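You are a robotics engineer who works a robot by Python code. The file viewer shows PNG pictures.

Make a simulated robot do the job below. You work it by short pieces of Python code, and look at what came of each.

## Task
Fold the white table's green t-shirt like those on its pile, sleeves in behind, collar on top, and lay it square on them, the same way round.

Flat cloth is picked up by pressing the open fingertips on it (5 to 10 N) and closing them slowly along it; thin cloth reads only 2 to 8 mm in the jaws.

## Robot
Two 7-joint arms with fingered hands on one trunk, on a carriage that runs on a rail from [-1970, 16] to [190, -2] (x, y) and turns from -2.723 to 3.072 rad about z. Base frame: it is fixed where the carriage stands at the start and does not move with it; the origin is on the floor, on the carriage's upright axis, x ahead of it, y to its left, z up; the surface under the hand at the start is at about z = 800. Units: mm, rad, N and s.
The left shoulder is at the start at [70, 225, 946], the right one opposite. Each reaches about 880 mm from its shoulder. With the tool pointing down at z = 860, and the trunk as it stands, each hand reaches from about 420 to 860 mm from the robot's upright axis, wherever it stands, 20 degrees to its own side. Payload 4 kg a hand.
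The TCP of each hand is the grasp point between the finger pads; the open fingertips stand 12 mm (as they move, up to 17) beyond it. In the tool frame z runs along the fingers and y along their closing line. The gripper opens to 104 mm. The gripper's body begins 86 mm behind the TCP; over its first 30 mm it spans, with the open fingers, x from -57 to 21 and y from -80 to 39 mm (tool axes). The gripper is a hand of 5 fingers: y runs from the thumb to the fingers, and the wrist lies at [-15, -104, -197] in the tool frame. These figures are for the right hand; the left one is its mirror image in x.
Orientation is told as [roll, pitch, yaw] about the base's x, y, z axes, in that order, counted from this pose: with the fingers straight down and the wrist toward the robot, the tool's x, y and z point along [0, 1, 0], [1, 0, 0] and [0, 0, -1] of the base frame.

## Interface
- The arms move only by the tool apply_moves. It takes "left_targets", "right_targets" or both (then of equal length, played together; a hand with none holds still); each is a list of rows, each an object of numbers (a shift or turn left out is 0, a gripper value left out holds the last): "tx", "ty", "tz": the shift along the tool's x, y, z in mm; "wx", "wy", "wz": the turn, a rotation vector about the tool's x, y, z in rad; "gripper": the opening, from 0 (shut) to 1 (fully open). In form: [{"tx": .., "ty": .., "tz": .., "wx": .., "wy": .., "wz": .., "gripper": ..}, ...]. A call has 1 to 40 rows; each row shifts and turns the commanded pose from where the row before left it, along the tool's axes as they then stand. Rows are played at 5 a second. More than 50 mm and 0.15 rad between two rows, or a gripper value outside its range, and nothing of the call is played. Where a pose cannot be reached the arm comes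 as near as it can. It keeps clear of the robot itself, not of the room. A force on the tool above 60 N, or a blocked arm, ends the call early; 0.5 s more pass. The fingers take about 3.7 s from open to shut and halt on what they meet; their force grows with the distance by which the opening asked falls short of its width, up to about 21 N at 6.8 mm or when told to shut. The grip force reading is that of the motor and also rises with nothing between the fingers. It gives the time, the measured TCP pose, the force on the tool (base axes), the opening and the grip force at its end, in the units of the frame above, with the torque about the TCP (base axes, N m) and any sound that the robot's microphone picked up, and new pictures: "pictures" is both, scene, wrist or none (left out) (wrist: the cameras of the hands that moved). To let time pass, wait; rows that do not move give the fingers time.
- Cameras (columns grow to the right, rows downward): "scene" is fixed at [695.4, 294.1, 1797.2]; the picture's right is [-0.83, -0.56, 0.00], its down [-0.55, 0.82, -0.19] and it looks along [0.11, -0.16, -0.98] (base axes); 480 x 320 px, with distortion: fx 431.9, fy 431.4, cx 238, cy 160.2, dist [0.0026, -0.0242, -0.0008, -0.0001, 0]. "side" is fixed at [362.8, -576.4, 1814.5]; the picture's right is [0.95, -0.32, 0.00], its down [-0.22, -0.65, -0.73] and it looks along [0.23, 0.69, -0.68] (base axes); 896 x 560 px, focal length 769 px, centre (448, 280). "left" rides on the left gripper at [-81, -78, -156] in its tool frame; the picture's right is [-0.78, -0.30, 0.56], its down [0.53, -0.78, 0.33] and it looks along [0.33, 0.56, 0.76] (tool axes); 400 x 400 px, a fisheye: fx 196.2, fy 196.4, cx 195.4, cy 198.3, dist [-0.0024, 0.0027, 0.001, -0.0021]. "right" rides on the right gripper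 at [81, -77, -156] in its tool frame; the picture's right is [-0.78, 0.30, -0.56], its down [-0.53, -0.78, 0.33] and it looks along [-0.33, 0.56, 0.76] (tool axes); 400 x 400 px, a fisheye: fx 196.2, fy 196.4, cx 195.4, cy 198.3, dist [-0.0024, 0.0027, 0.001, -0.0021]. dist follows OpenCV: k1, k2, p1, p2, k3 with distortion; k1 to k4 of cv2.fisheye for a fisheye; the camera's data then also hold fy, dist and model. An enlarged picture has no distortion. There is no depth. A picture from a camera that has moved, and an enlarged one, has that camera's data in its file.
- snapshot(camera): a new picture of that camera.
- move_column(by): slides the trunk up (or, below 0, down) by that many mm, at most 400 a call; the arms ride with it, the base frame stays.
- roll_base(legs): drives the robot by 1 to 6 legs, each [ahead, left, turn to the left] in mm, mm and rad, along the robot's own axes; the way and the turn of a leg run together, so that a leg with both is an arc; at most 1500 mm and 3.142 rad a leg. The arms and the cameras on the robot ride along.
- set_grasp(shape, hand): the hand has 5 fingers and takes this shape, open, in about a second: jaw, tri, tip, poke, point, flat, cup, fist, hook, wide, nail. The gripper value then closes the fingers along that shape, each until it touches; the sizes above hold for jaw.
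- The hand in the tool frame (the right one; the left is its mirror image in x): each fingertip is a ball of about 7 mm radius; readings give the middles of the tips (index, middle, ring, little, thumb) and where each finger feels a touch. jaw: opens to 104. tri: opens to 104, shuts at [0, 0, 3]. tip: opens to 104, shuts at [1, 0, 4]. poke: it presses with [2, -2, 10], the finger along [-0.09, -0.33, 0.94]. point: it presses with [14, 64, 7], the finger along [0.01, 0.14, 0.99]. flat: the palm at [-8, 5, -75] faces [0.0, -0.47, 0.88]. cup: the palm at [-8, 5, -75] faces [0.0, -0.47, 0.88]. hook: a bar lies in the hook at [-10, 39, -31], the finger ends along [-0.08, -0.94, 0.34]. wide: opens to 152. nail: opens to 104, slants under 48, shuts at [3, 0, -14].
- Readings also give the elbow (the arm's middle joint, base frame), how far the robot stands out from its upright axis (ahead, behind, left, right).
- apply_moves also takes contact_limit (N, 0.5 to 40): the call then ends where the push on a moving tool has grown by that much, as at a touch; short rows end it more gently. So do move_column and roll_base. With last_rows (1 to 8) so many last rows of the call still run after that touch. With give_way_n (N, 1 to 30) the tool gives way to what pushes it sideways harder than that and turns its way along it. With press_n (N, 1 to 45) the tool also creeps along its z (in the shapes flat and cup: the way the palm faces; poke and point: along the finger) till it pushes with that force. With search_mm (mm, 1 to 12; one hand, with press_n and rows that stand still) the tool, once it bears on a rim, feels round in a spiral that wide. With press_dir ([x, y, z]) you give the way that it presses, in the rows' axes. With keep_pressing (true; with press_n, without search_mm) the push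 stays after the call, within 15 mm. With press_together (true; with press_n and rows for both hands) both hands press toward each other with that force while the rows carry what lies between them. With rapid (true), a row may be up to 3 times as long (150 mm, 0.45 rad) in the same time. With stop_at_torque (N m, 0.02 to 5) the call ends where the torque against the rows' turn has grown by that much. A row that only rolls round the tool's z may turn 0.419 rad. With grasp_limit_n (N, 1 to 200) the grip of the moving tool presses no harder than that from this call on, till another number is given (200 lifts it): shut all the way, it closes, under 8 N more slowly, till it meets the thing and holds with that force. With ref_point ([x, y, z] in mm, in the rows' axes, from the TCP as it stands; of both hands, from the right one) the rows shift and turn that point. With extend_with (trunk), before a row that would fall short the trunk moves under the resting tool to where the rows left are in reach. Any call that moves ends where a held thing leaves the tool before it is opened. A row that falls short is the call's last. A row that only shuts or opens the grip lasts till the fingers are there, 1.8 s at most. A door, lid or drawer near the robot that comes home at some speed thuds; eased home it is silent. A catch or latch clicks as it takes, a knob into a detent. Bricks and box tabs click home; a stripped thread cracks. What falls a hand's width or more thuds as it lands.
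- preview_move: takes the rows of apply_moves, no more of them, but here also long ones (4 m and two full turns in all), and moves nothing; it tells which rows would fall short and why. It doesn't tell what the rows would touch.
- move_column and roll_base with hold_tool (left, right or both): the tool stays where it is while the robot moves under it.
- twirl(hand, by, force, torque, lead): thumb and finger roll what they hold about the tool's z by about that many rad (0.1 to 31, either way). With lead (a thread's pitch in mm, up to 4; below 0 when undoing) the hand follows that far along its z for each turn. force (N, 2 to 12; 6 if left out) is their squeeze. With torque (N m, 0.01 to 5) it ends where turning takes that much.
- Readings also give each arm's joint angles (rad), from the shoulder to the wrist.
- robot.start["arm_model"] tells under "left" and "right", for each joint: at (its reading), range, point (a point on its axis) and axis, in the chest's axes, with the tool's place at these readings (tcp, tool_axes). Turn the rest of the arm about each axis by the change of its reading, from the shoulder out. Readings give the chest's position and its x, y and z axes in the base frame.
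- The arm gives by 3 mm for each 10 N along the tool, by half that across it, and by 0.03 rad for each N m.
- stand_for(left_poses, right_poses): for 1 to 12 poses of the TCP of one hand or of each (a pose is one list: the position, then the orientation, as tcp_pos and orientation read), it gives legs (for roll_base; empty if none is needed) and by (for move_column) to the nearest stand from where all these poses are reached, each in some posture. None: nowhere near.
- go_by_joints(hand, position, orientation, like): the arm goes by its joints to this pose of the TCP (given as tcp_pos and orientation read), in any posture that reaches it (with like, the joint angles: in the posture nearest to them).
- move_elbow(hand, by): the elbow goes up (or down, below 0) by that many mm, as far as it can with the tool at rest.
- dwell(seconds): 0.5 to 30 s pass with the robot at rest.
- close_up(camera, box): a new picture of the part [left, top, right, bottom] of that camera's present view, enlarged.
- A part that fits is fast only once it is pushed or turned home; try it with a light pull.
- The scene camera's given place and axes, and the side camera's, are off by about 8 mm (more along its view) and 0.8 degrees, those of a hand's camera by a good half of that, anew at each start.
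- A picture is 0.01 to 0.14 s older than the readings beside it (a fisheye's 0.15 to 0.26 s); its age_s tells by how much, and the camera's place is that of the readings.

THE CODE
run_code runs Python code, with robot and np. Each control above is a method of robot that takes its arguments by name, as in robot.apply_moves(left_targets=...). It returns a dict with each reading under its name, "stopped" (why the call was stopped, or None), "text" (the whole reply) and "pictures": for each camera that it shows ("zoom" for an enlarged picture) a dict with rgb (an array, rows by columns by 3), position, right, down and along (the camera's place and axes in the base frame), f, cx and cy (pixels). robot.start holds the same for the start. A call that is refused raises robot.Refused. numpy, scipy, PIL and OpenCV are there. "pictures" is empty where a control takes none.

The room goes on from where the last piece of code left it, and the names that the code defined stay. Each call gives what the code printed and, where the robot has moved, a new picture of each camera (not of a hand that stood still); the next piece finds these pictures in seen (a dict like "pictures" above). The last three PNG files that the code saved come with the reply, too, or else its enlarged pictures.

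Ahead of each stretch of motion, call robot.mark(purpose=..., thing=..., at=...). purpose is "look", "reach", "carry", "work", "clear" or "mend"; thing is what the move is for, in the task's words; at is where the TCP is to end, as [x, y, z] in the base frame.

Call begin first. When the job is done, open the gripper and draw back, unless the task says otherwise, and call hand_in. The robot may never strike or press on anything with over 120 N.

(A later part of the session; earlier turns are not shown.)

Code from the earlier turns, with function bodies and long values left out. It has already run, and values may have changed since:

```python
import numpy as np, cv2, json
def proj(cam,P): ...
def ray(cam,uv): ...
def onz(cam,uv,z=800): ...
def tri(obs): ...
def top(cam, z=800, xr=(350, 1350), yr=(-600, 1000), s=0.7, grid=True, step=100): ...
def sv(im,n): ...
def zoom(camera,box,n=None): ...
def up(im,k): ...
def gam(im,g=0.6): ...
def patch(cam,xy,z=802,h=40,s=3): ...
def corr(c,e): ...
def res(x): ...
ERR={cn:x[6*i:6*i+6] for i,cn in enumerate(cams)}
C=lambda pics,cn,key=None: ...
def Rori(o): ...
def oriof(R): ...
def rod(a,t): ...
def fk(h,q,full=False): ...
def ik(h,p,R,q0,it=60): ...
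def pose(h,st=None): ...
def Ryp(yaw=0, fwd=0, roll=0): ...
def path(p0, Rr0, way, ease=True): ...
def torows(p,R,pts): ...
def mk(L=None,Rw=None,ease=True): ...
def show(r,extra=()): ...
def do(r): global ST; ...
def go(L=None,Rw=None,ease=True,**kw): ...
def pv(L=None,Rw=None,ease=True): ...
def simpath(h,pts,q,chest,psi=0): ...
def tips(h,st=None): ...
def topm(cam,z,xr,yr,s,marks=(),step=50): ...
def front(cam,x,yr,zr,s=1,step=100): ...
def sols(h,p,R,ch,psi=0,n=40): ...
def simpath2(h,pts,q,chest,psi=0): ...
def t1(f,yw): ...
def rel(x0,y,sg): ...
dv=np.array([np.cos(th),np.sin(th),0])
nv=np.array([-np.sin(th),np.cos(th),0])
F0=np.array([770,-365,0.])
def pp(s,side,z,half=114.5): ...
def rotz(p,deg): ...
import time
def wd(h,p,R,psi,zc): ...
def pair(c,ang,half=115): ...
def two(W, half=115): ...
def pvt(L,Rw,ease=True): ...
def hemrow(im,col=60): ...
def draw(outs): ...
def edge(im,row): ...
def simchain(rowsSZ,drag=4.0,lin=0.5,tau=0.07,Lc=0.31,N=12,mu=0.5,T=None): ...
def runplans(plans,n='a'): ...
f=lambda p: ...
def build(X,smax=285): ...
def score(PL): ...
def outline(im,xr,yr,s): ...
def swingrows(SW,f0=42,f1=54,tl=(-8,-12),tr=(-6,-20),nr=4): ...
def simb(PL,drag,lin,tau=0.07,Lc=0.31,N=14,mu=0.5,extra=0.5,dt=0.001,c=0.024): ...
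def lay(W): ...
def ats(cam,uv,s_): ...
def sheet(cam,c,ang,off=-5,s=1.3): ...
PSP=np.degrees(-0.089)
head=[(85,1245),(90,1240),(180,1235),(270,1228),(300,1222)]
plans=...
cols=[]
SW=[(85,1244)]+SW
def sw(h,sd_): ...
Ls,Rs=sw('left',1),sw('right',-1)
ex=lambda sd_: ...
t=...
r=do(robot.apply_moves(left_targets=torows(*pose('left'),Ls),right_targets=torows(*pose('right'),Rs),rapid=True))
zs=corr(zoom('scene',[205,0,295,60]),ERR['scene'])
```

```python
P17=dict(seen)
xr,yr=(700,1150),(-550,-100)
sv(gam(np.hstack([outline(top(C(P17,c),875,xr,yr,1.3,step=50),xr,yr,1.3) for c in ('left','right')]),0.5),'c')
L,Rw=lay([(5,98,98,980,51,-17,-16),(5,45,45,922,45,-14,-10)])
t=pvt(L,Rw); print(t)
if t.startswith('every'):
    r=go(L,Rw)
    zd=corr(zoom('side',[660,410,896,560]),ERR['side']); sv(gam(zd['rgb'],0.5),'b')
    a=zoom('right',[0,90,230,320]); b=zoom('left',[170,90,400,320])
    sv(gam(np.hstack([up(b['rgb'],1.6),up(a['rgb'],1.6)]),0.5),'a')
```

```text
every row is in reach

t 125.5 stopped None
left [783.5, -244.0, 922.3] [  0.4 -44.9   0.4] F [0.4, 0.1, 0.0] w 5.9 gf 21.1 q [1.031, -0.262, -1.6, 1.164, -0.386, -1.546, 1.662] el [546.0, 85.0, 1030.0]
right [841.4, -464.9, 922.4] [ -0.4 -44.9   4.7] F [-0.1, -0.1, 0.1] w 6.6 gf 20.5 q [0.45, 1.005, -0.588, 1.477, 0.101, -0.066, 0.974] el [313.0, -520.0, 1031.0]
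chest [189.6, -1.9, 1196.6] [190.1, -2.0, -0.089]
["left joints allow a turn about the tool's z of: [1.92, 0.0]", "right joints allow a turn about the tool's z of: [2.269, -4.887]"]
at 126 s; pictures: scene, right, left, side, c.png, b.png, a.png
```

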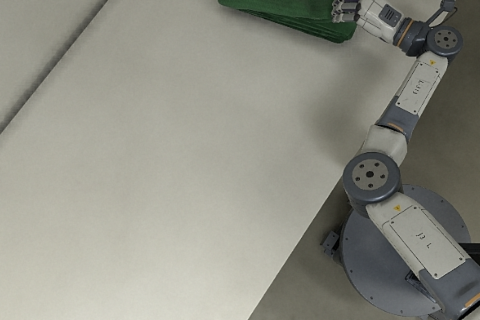

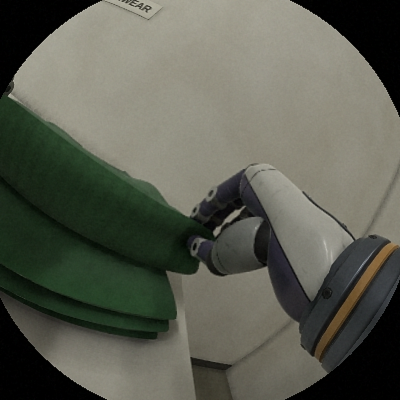

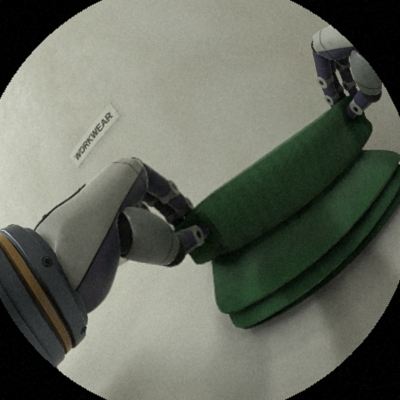

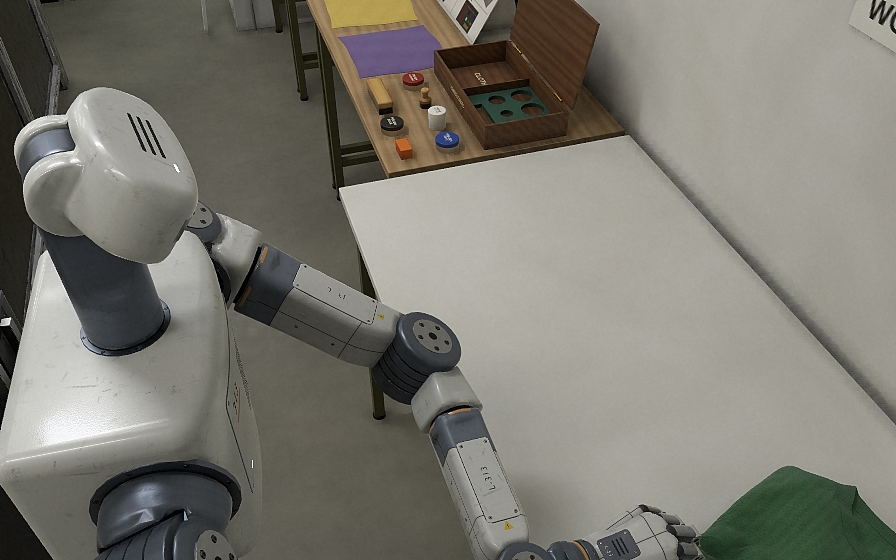

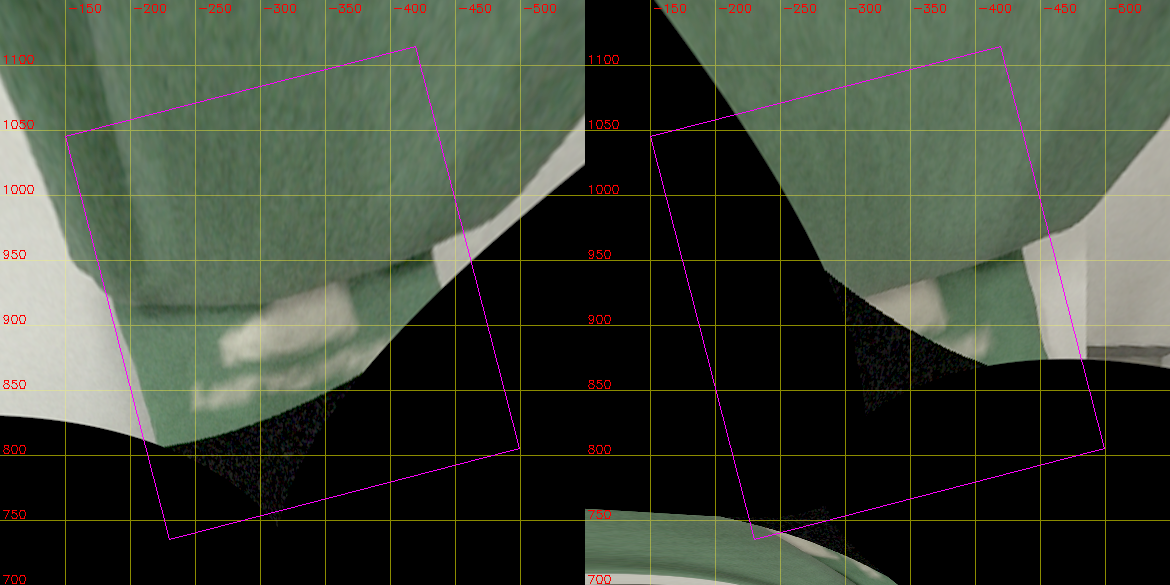

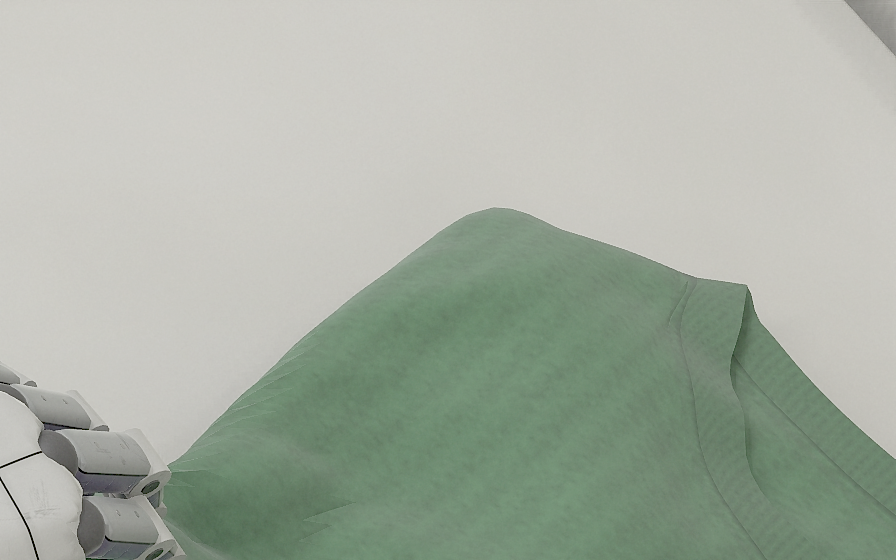

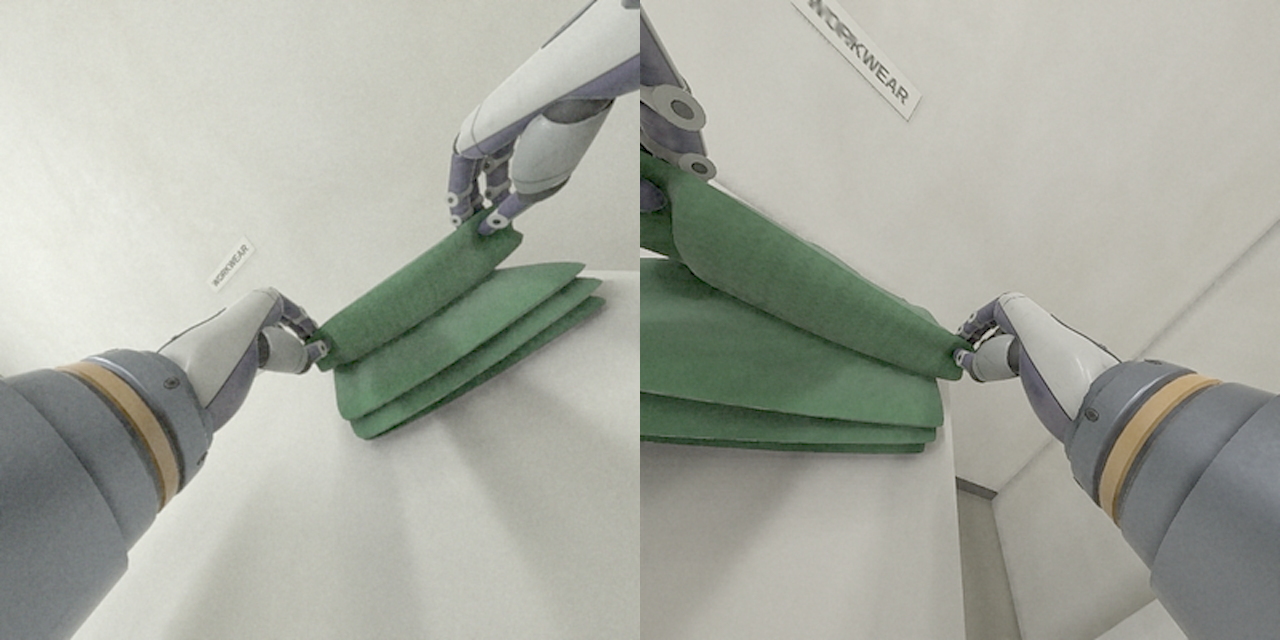

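```python
P18=dict(seen)
sn=lambda p:(round((p-F0)@dv),round((p-F0)@nv),round(p[2]))
print('pile neck L',sn(np.array([1094.2,-202.9,843.7])),'corner',sn(np.array([1042.6,-153,856.6])))
for nm,uv in (('neck',(747,285)),('corner',(497,207))):
    print(nm,[sn(onz(zd,uv,z)) for z in (860,870,880,890)])
zr=corr(zoom('right',[30,110,190,270]),ERR['right']); sv(gam(up(zr['rgb'],2),0.5),'a')
for uv in ((52,121),(90,150),(130,178),(150,183),(160,197)):
    print('right',uv,[ats(C(P18,'right'),uv,s_) for s_ in (150,250,300,330)])
zs=corr(zoom('scene',[205,0,355,100]),ERR['scene']); sv(gam(up(zs['rgb'],2),0.5),'b')
for uv in ((218,3),(235,8),(260,11),(290,18)):
    print('scene',uv,[sn(onz(C(P18,'scene'),uv,z)) for z in (860,875)])
```

```text
pile neck L (354, 76, 844) corner (317, 137, 857)
neck [(369, 79, 860), (360, 77, 870), (352, 75, 880), (343, 73, 890)]
corner [(317, 154, 860), (309, 151, 870), (301, 148, 880), (293, 145, 890)]
right (52, 121) [(150, 82, 922), (250, 116, 899), (300, 133, 887), (330, 143, 880)]
right (90, 150) [(150, 16, 917), (250, 24, 892), (300, 28, 879), (330, 30, 872)]
right (130, 178) [(150, -50, 913), (250, -68, 887), (300, -77, 873), (330, -82, 865)]
right (150, 183) [(150, -77, 922), (250, -106, 899), (300, -120, 887), (330, -129, 880)]
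right (160, 197) [(150, -101, 912), (250, -139, 885), (300, -158, 871), (330, -170, 863)]
scene (218, 3) [(317, 160, 860), (313, 168, 875)]
scene (235, 8) [(275, 159, 860), (272, 167, 875)]
scene (260, 11) [(217, 146, 860), (215, 155, 875)]
scene (290, 18) [(145, 140, 860), (144, 148, 875)]
at 126 s; pictures: a.png, b.png
```

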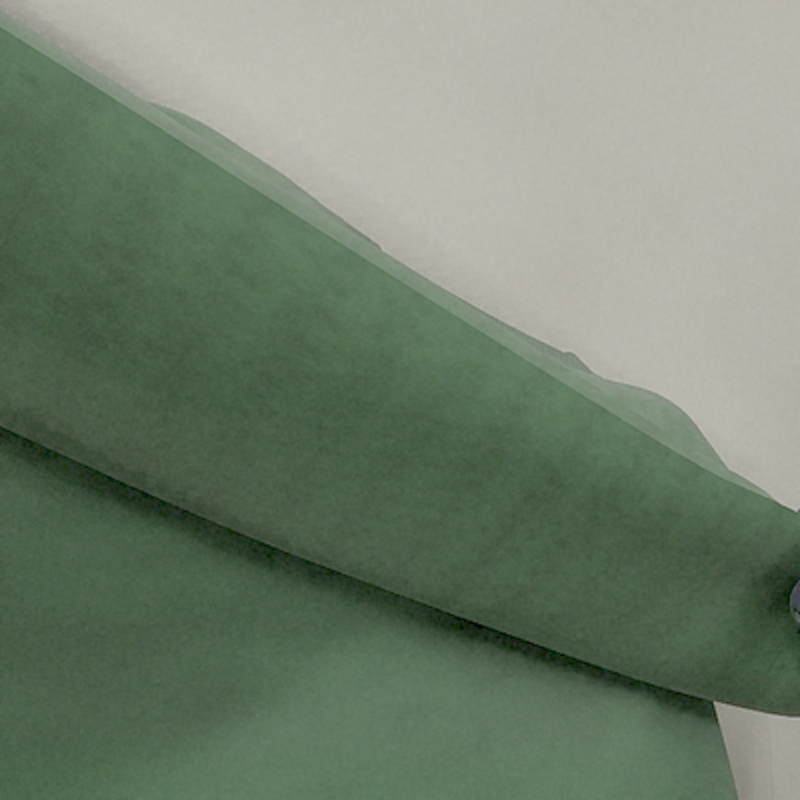

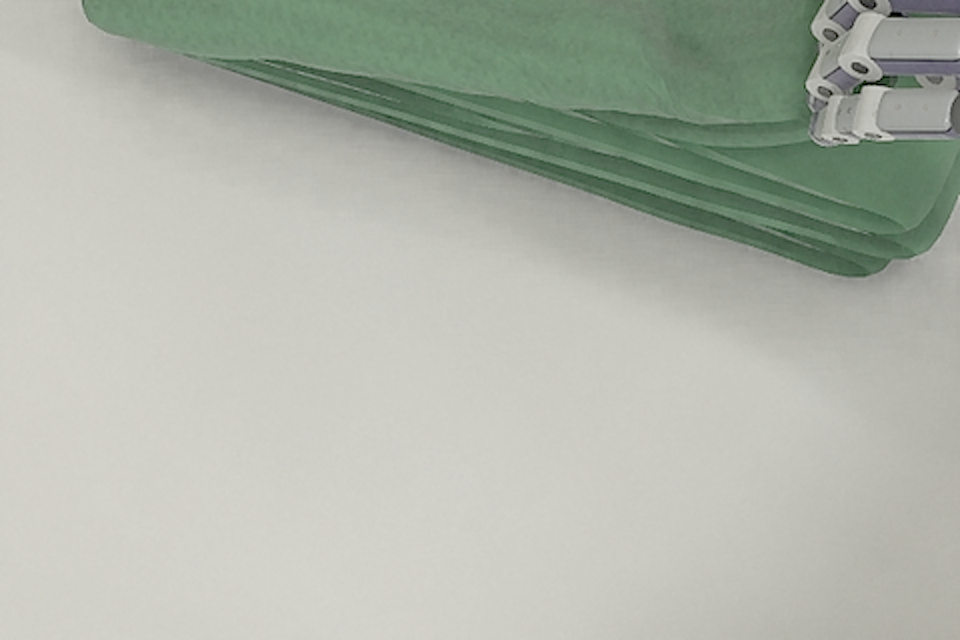

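```python
Wd=[(3,30,30,900,41,-14,-7),(3,18,18,881,37,-14,-4)]
Wr=[(2,17,17,882,36,-14,-4,0.15),(3,15,15,884,34,-15,-4,0.32),(3,10,10,887,32,-18,-4,0.5),(3,0,0,900,28,-24,-4,0.6),(4,5,5,965,24,-26,-4,0.6)]
print(pvt(*lay(Wd+Wr),ease=False))
L,Rw=lay(Wd); t=pvt(L,Rw); print(t)
if t.startswith('every'):
    r=go(L,Rw)
    a=zoom('right',[0,90,230,320]); b=zoom('left',[170,90,400,320])
    sv(gam(np.hstack([up(b['rgb'],1.6),up(a['rgb'],1.6)]),0.5),'a')
    zs=corr(zoom('scene',[205,0,385,120]),ERR['scene']); sv(gam(up(zs['rgb'],2),0.5),'b')
```

```text
every row is in reach

every row is in reach

t 127.3 stopped None
left [759.1, -249.5, 881.7] [  0.  -37.    0.2] F [1.0, -0.1, 0.7] w 5.6 gf 21.0 q [0.963, -0.276, -1.571, 1.157, -0.326, -1.529, 1.641] el [532.0, 82.0, 1013.0]
right [815.7, -470.2, 881.9] [  0.3 -37.2  10.4] F [0.1, 0.5, 1.7] w 6.6 gf 20.6 q [0.648, 1.141, -0.969, 1.419, 0.195, 0.066, 1.054] el [317.0, -542.0, 1079.0]
chest [189.6, -1.4, 1196.7] [190.1, -2.0, -0.089]
["left joints allow a turn about the tool's z of: [1.745, 0.0]", "right joints allow a turn about the tool's z of: [4.014, -4.887]"]
at 128 s; pictures: scene, right, left, side, a.png, b.png
```

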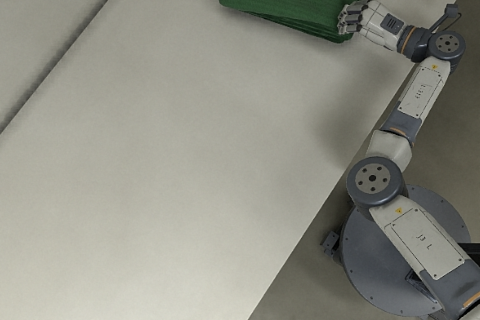

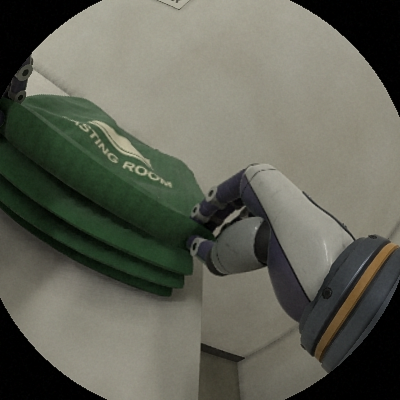

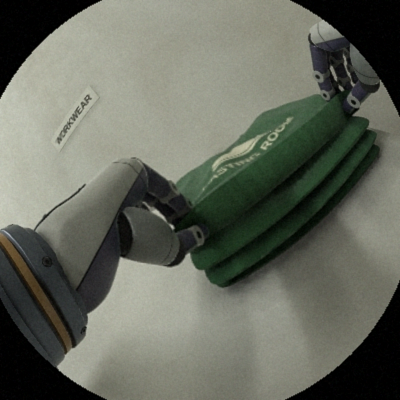

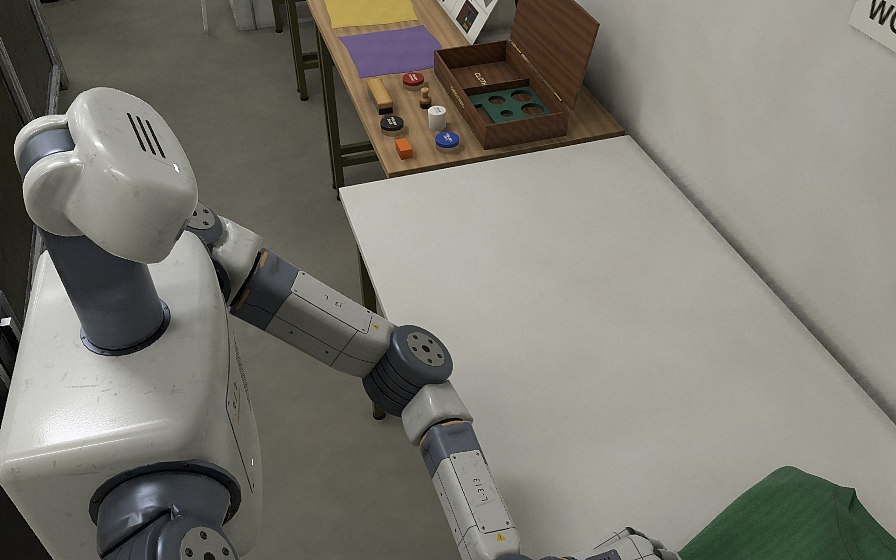

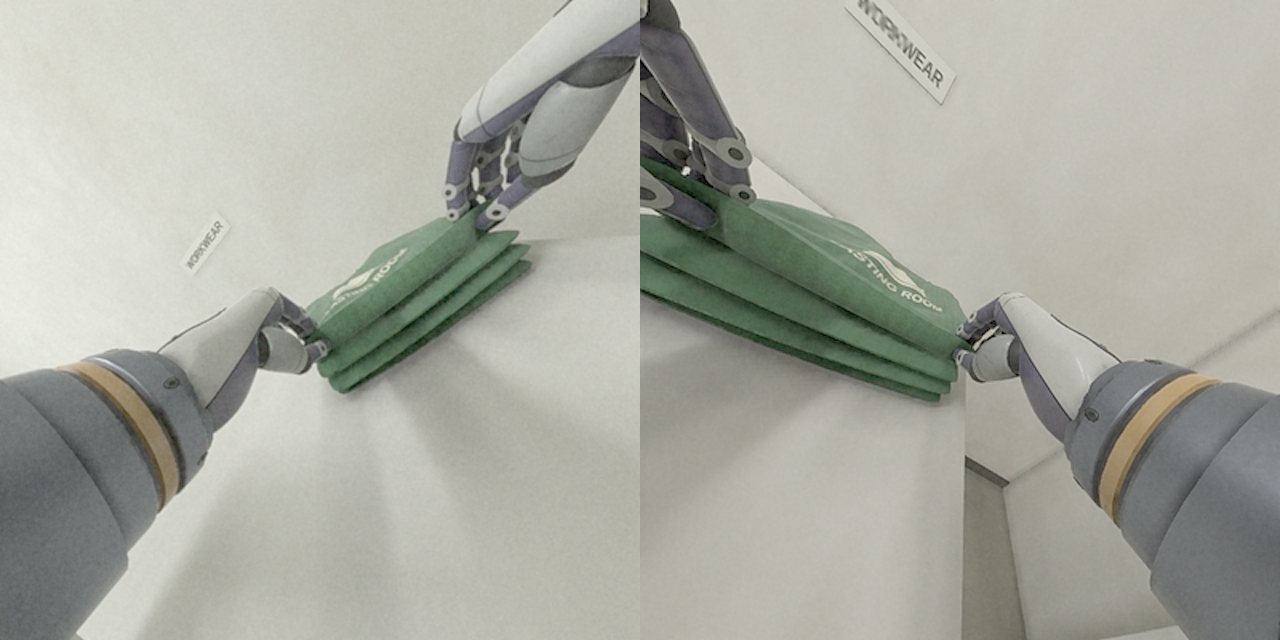

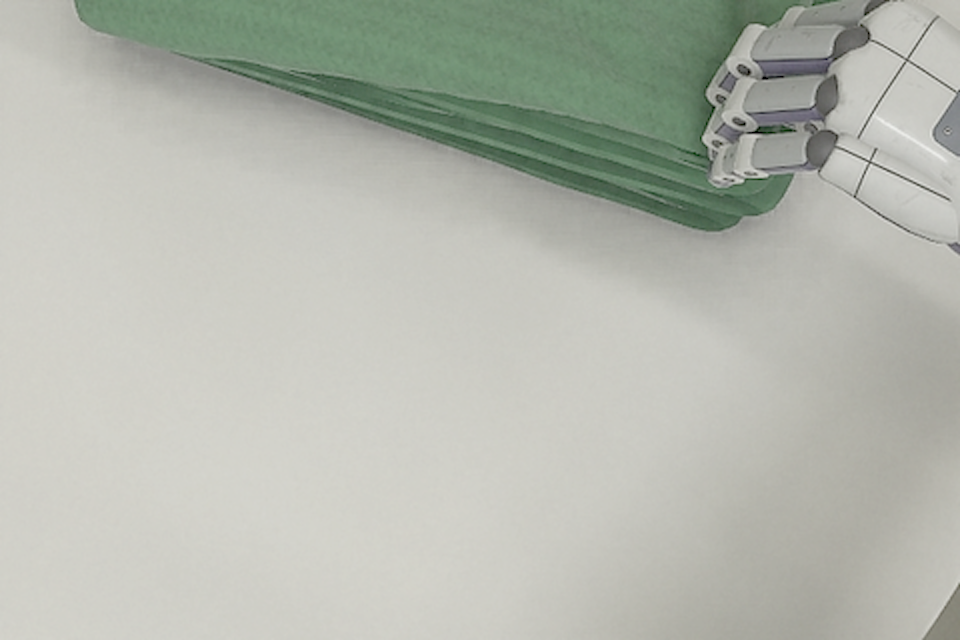

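```python
robot.mark(purpose='clear',thing='folded green t-shirt on the pile',at=[float(x) for x in pp(5,-1,965)])
Wr=[(2,17,17,884,36,-14,-4,0.15),(3,15,15,887,34,-15,-4,0.32),(3,10,10,889,32,-18,-4,0.5),(3,0,0,902,28,-24,-4,0.6),(4,5,5,965,24,-26,-4,0.6)]
L,Rw=lay(Wr); t=pvt(L,Rw,False); print(t)
if t.startswith('every'):
    r=go(L,Rw,False)
    a=zoom('right',[0,100,230,330]); b=zoom('left',[170,100,400,330])
    sv(gam(np.hstack([up(b['rgb'],1.6),up(a['rgb'],1.6)]),0.5),'a')
    zs=corr(zoom('scene',[205,0,385,120]),ERR['scene']); sv(gam(up(zs['rgb'],2),0.5),'b')
```

```text
every row is in reach

t 131.2 stopped None
left [746.5, -253.5, 965.3] [ -0.2 -24.  -11.1] F [0.5, -0.1, 0.2] w 61.4 gf 0.2 q [1.23, -0.157, -1.504, 1.435, 0.164, -1.506, 1.459] el [586.0, 116.0, 1088.0]
right [803.8, -474.2, 963.7] [ -0.1 -24.   10.5] F [-0.2, 0.0, -0.2] w 63.0 gf 0.0 q [2.061, 1.147, -2.545, 1.56, 0.447, 0.01, 1.346] el [353.0, -548.0, 1254.0]
chest [189.8, -1.9, 1197.7] [190.0, -2.0, -0.089]
["left joints allow a turn about the tool's z of: [2.443, -0.524]", "right joints allow a turn about the tool's z of: [3.142, -6.283]"]
at 131 s; pictures: scene, right, left, side, a.png, b.png
```

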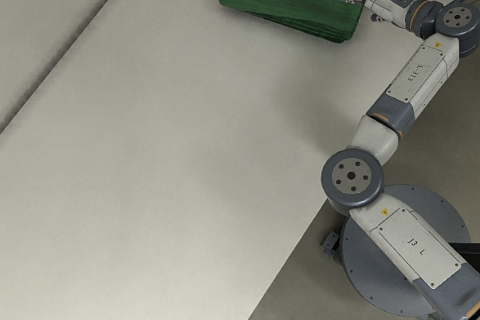

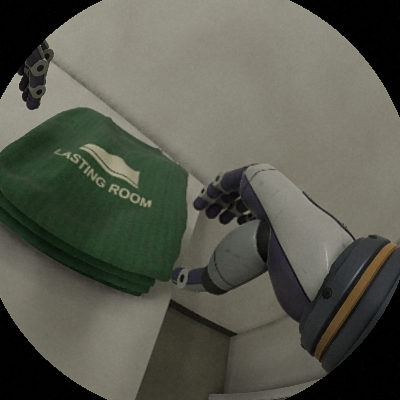

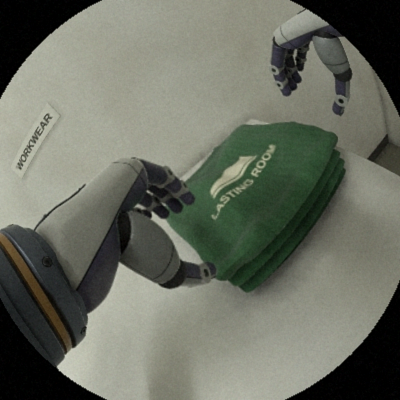

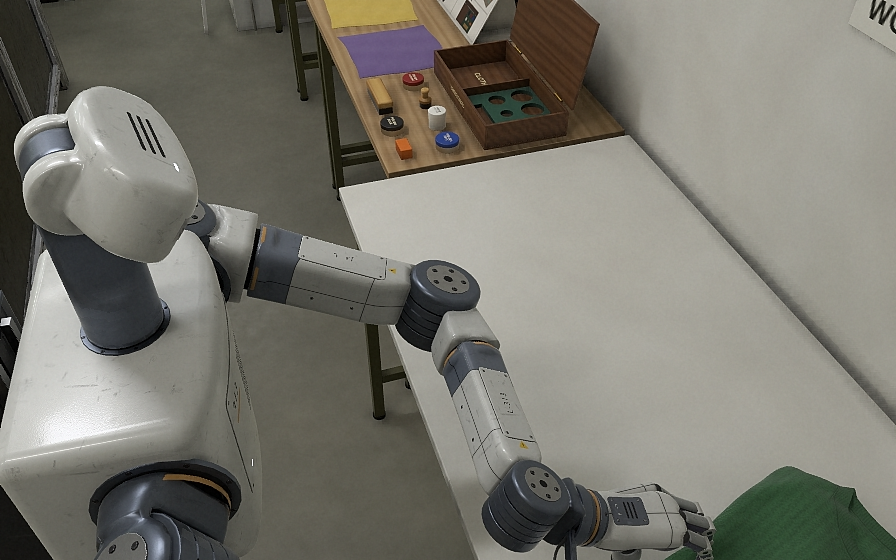

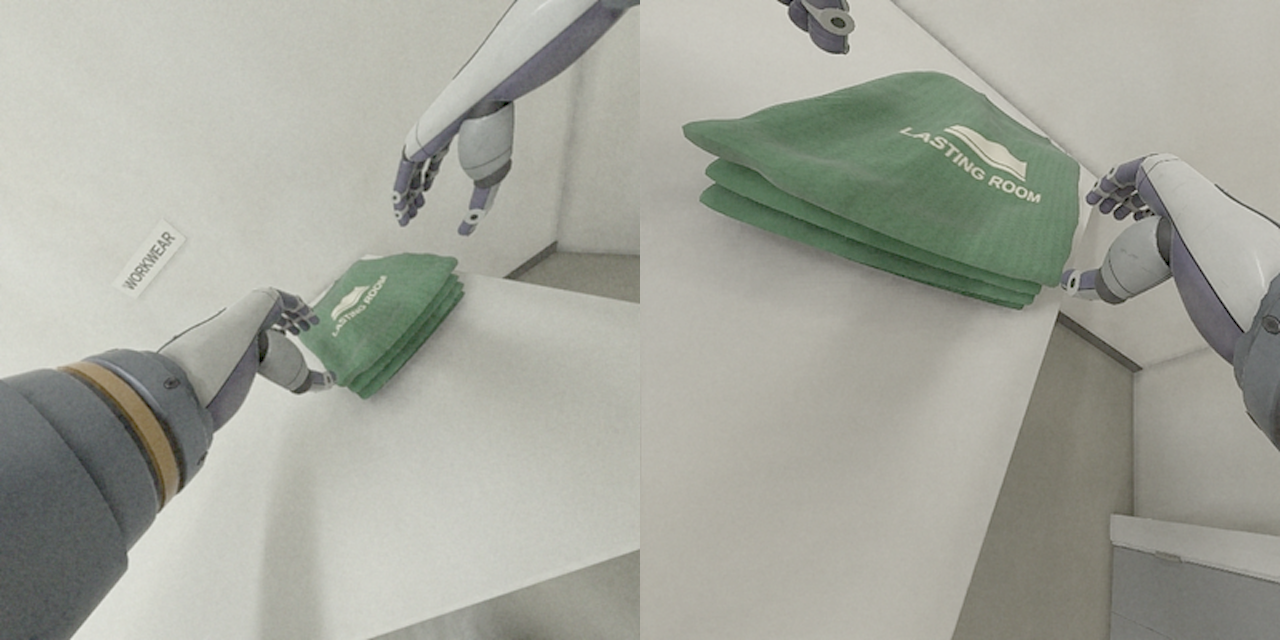

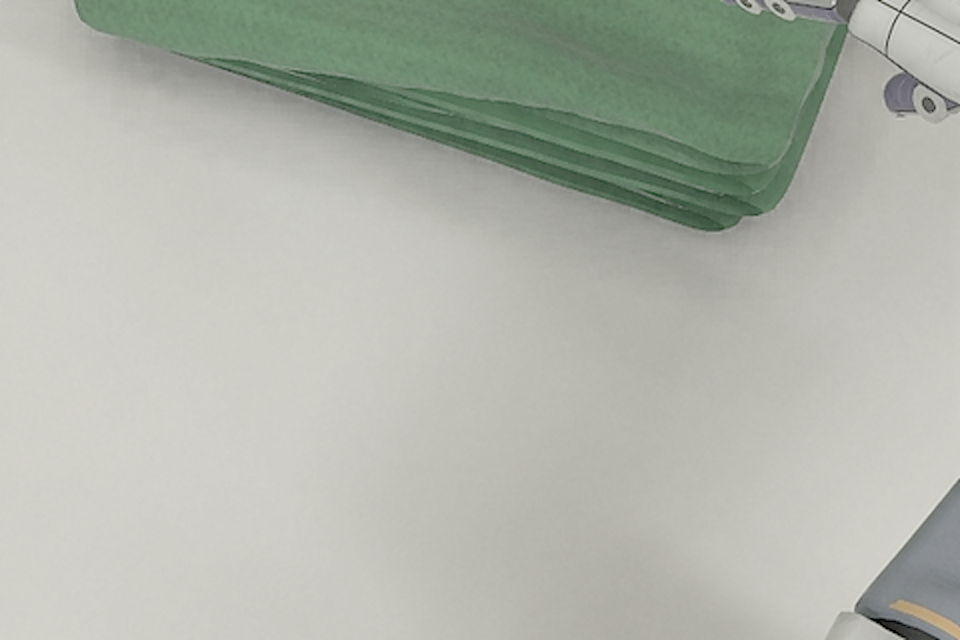

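```python
robot.mark(purpose='clear',thing='folded green t-shirt on the pile',at=[float(x) for x in pp(90,-1,1100,170)])
L=[(9,pp(110,1,1100,200),Ryp(-10,5),1.0)]; Rw=[(9,pp(90,-1,1100,170),Ryp(5,8),1.0)]
t=pvt(L,Rw); print(t)
if t.startswith('every'):
    r=go(L,Rw)
```

```text
every row is in reach

t 134.4 stopped None
left [826.7, -143.9, 1100.3] [  0.   -4.8 -10.2] F [0.3, 0.1, 0.2] w 95.0 gf 0.1 q [1.592, 0.065, -1.318, 1.312, 0.867, -1.496, 1.094] el [618.0, 189.0, 1210.0]
right [900.3, -506.7, 1100.6] [-0.1 -7.9  5.3] F [-0.4, -0.2, -0.2] w 98.0 gf 0.0 q [2.016, 0.759, -2.293, 0.853, -0.834, 0.737, 2.81] el [457.0, -475.0, 1296.0]
chest [189.6, -1.8, 1197.6] [190.1, -2.0, -0.089]
["left joints allow a turn about the tool's z of: [1.745, -1.047]", "right joints allow a turn about the tool's z of: [0.0, -0.349]"]
at 134 s; pictures: scene, right, left, side
```

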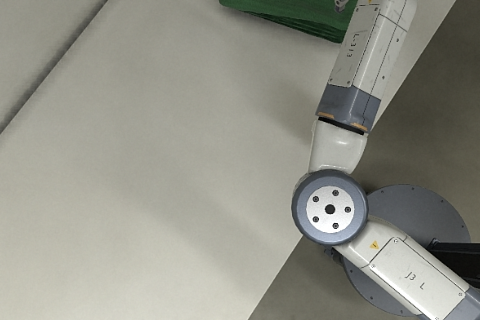

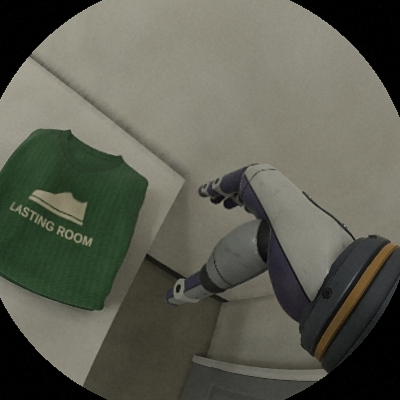

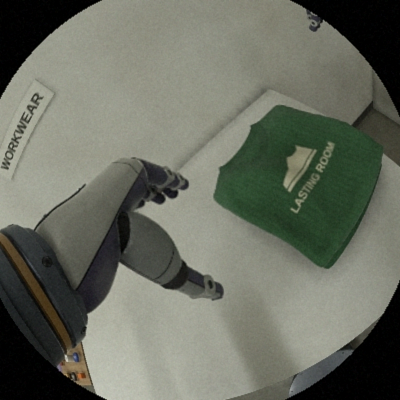

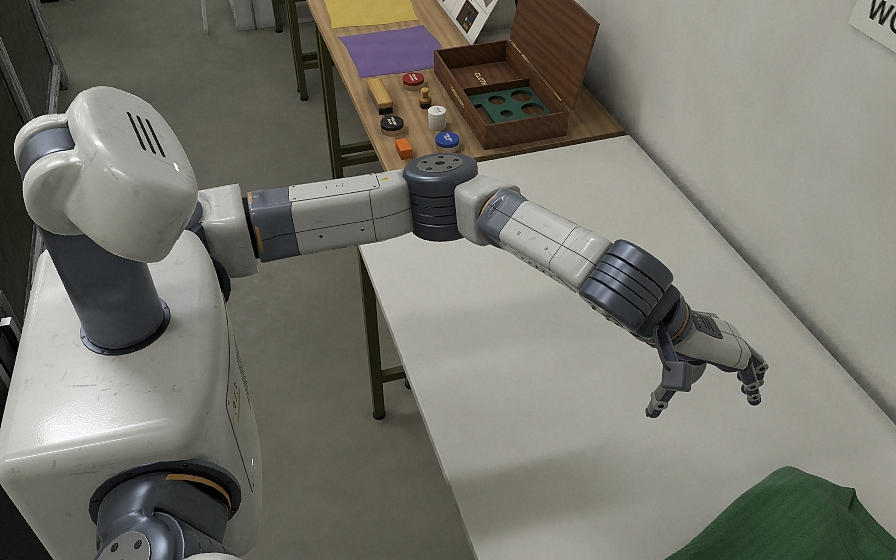

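```python
P20=dict(seen)
zl=corr(zoom('left',[205,95,390,280]),ERR['left']); zr=corr(zoom('right',[0,120,195,315]),ERR['right'])
xr,yr=(680,1180),(-560,-90)
ia=top(zl,875,xr,yr,1.4,grid=False); ib=top(zr,875,xr,yr,1.4,grid=False)
sv(gam(np.hstack([outline(top(c,875,xr,yr,1.4,step=50),xr,yr,1.4) for c in (zl,zr)]),0.55),'a')
sv(gam(np.hstack([up(zl['rgb'],1.7),up(zr['rgb'],1.7)]),0.55),'b')
# height map by plane sweep on the cloth texture
zs_=np.arange(850,925,2); sc_=[]
def hp(im):
    g=im.astype(np.float32).mean(2); g=cv2.GaussianBlur(g,(0,0),1.5); return g-cv2.GaussianBlur(g,(0,0),8)
for z in zs_:
    A=hp(top(zl,z,xr,yr,1,grid=False)); B=hp(top(zr,z,xr,yr,1,grid=False)); bl=lambda q:cv2.GaussianBlur(q,(0,0),14)
    sc_.append(bl(A*B)/np.sqrt(bl(A*A)*bl(B*B)+1e-6))
sc_=np.array(sc_); H=zs_[sc_.argmax(0)]; Q=sc_.max(0)
for s_ in range(330,0,-40):
    print(s_,' '.join(('%4d'%H[int(xr[1]-p[0]),int(yr[1]-p[1])] if Q[int(xr[1]-p[0]),int(yr[1]-p[1])]>0.35 else '   .') for p in [pp(s_,1,0,n_) for n_ in range(120,-121,-30)]))
```

```text
330  864  866  870  878  880  852  862  870  880
290  868  872  884  888  890  884  880  882  884
250  870  890  890    .  924  878  864  892  874
210  878  886  894  880  884  882  880    .  874
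170  882  888  890  890  886  882  880  882    .
130  884  882  890  892  908  878  884  886  888
90  888  882  888  886  876  878  882  886  890
50    .    .  882  876  876  878  886  890  892
10    .  850  866  884  888  906  888  850  850
at 136 s; pictures: a.png, b.png
```

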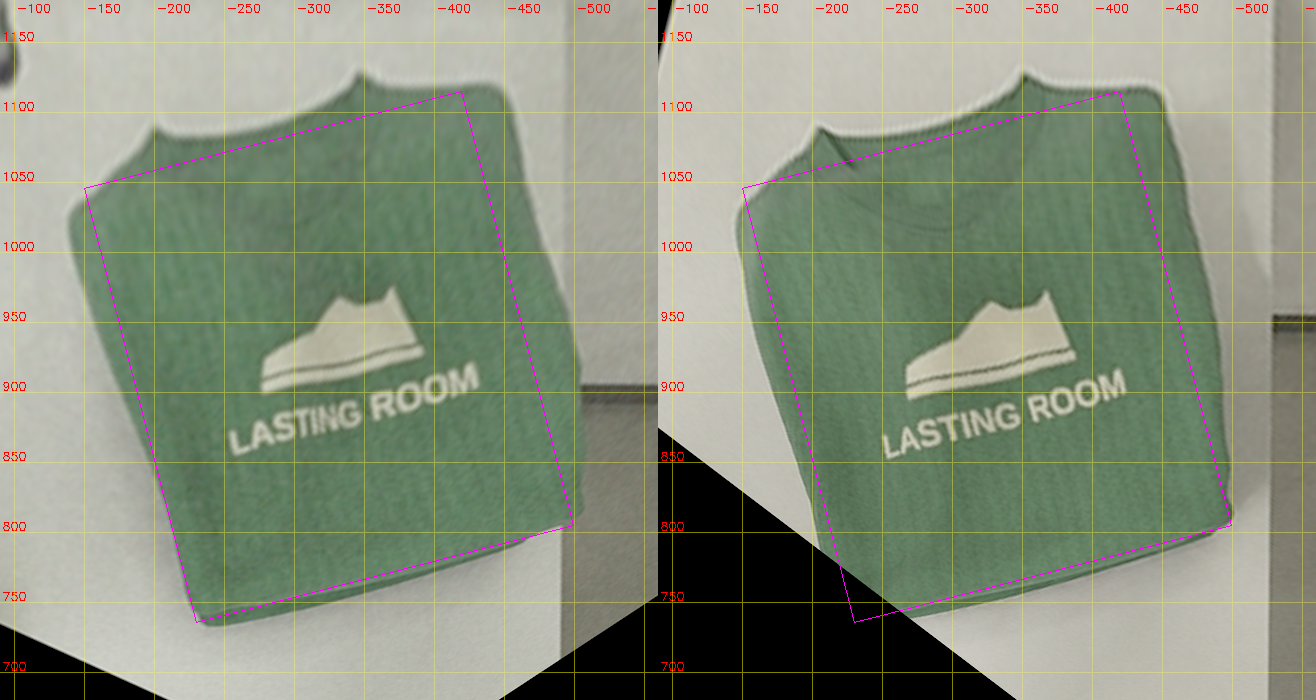

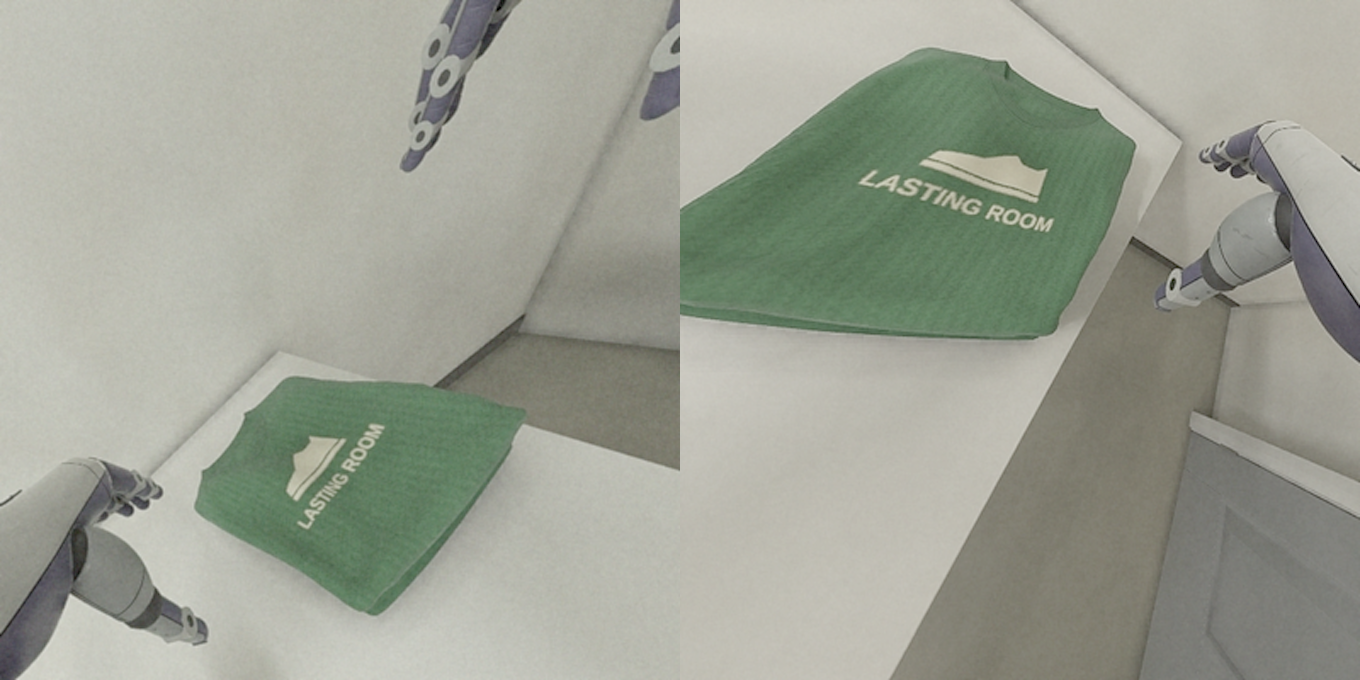

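Request:
hand_in()

```text
Handed in.
```

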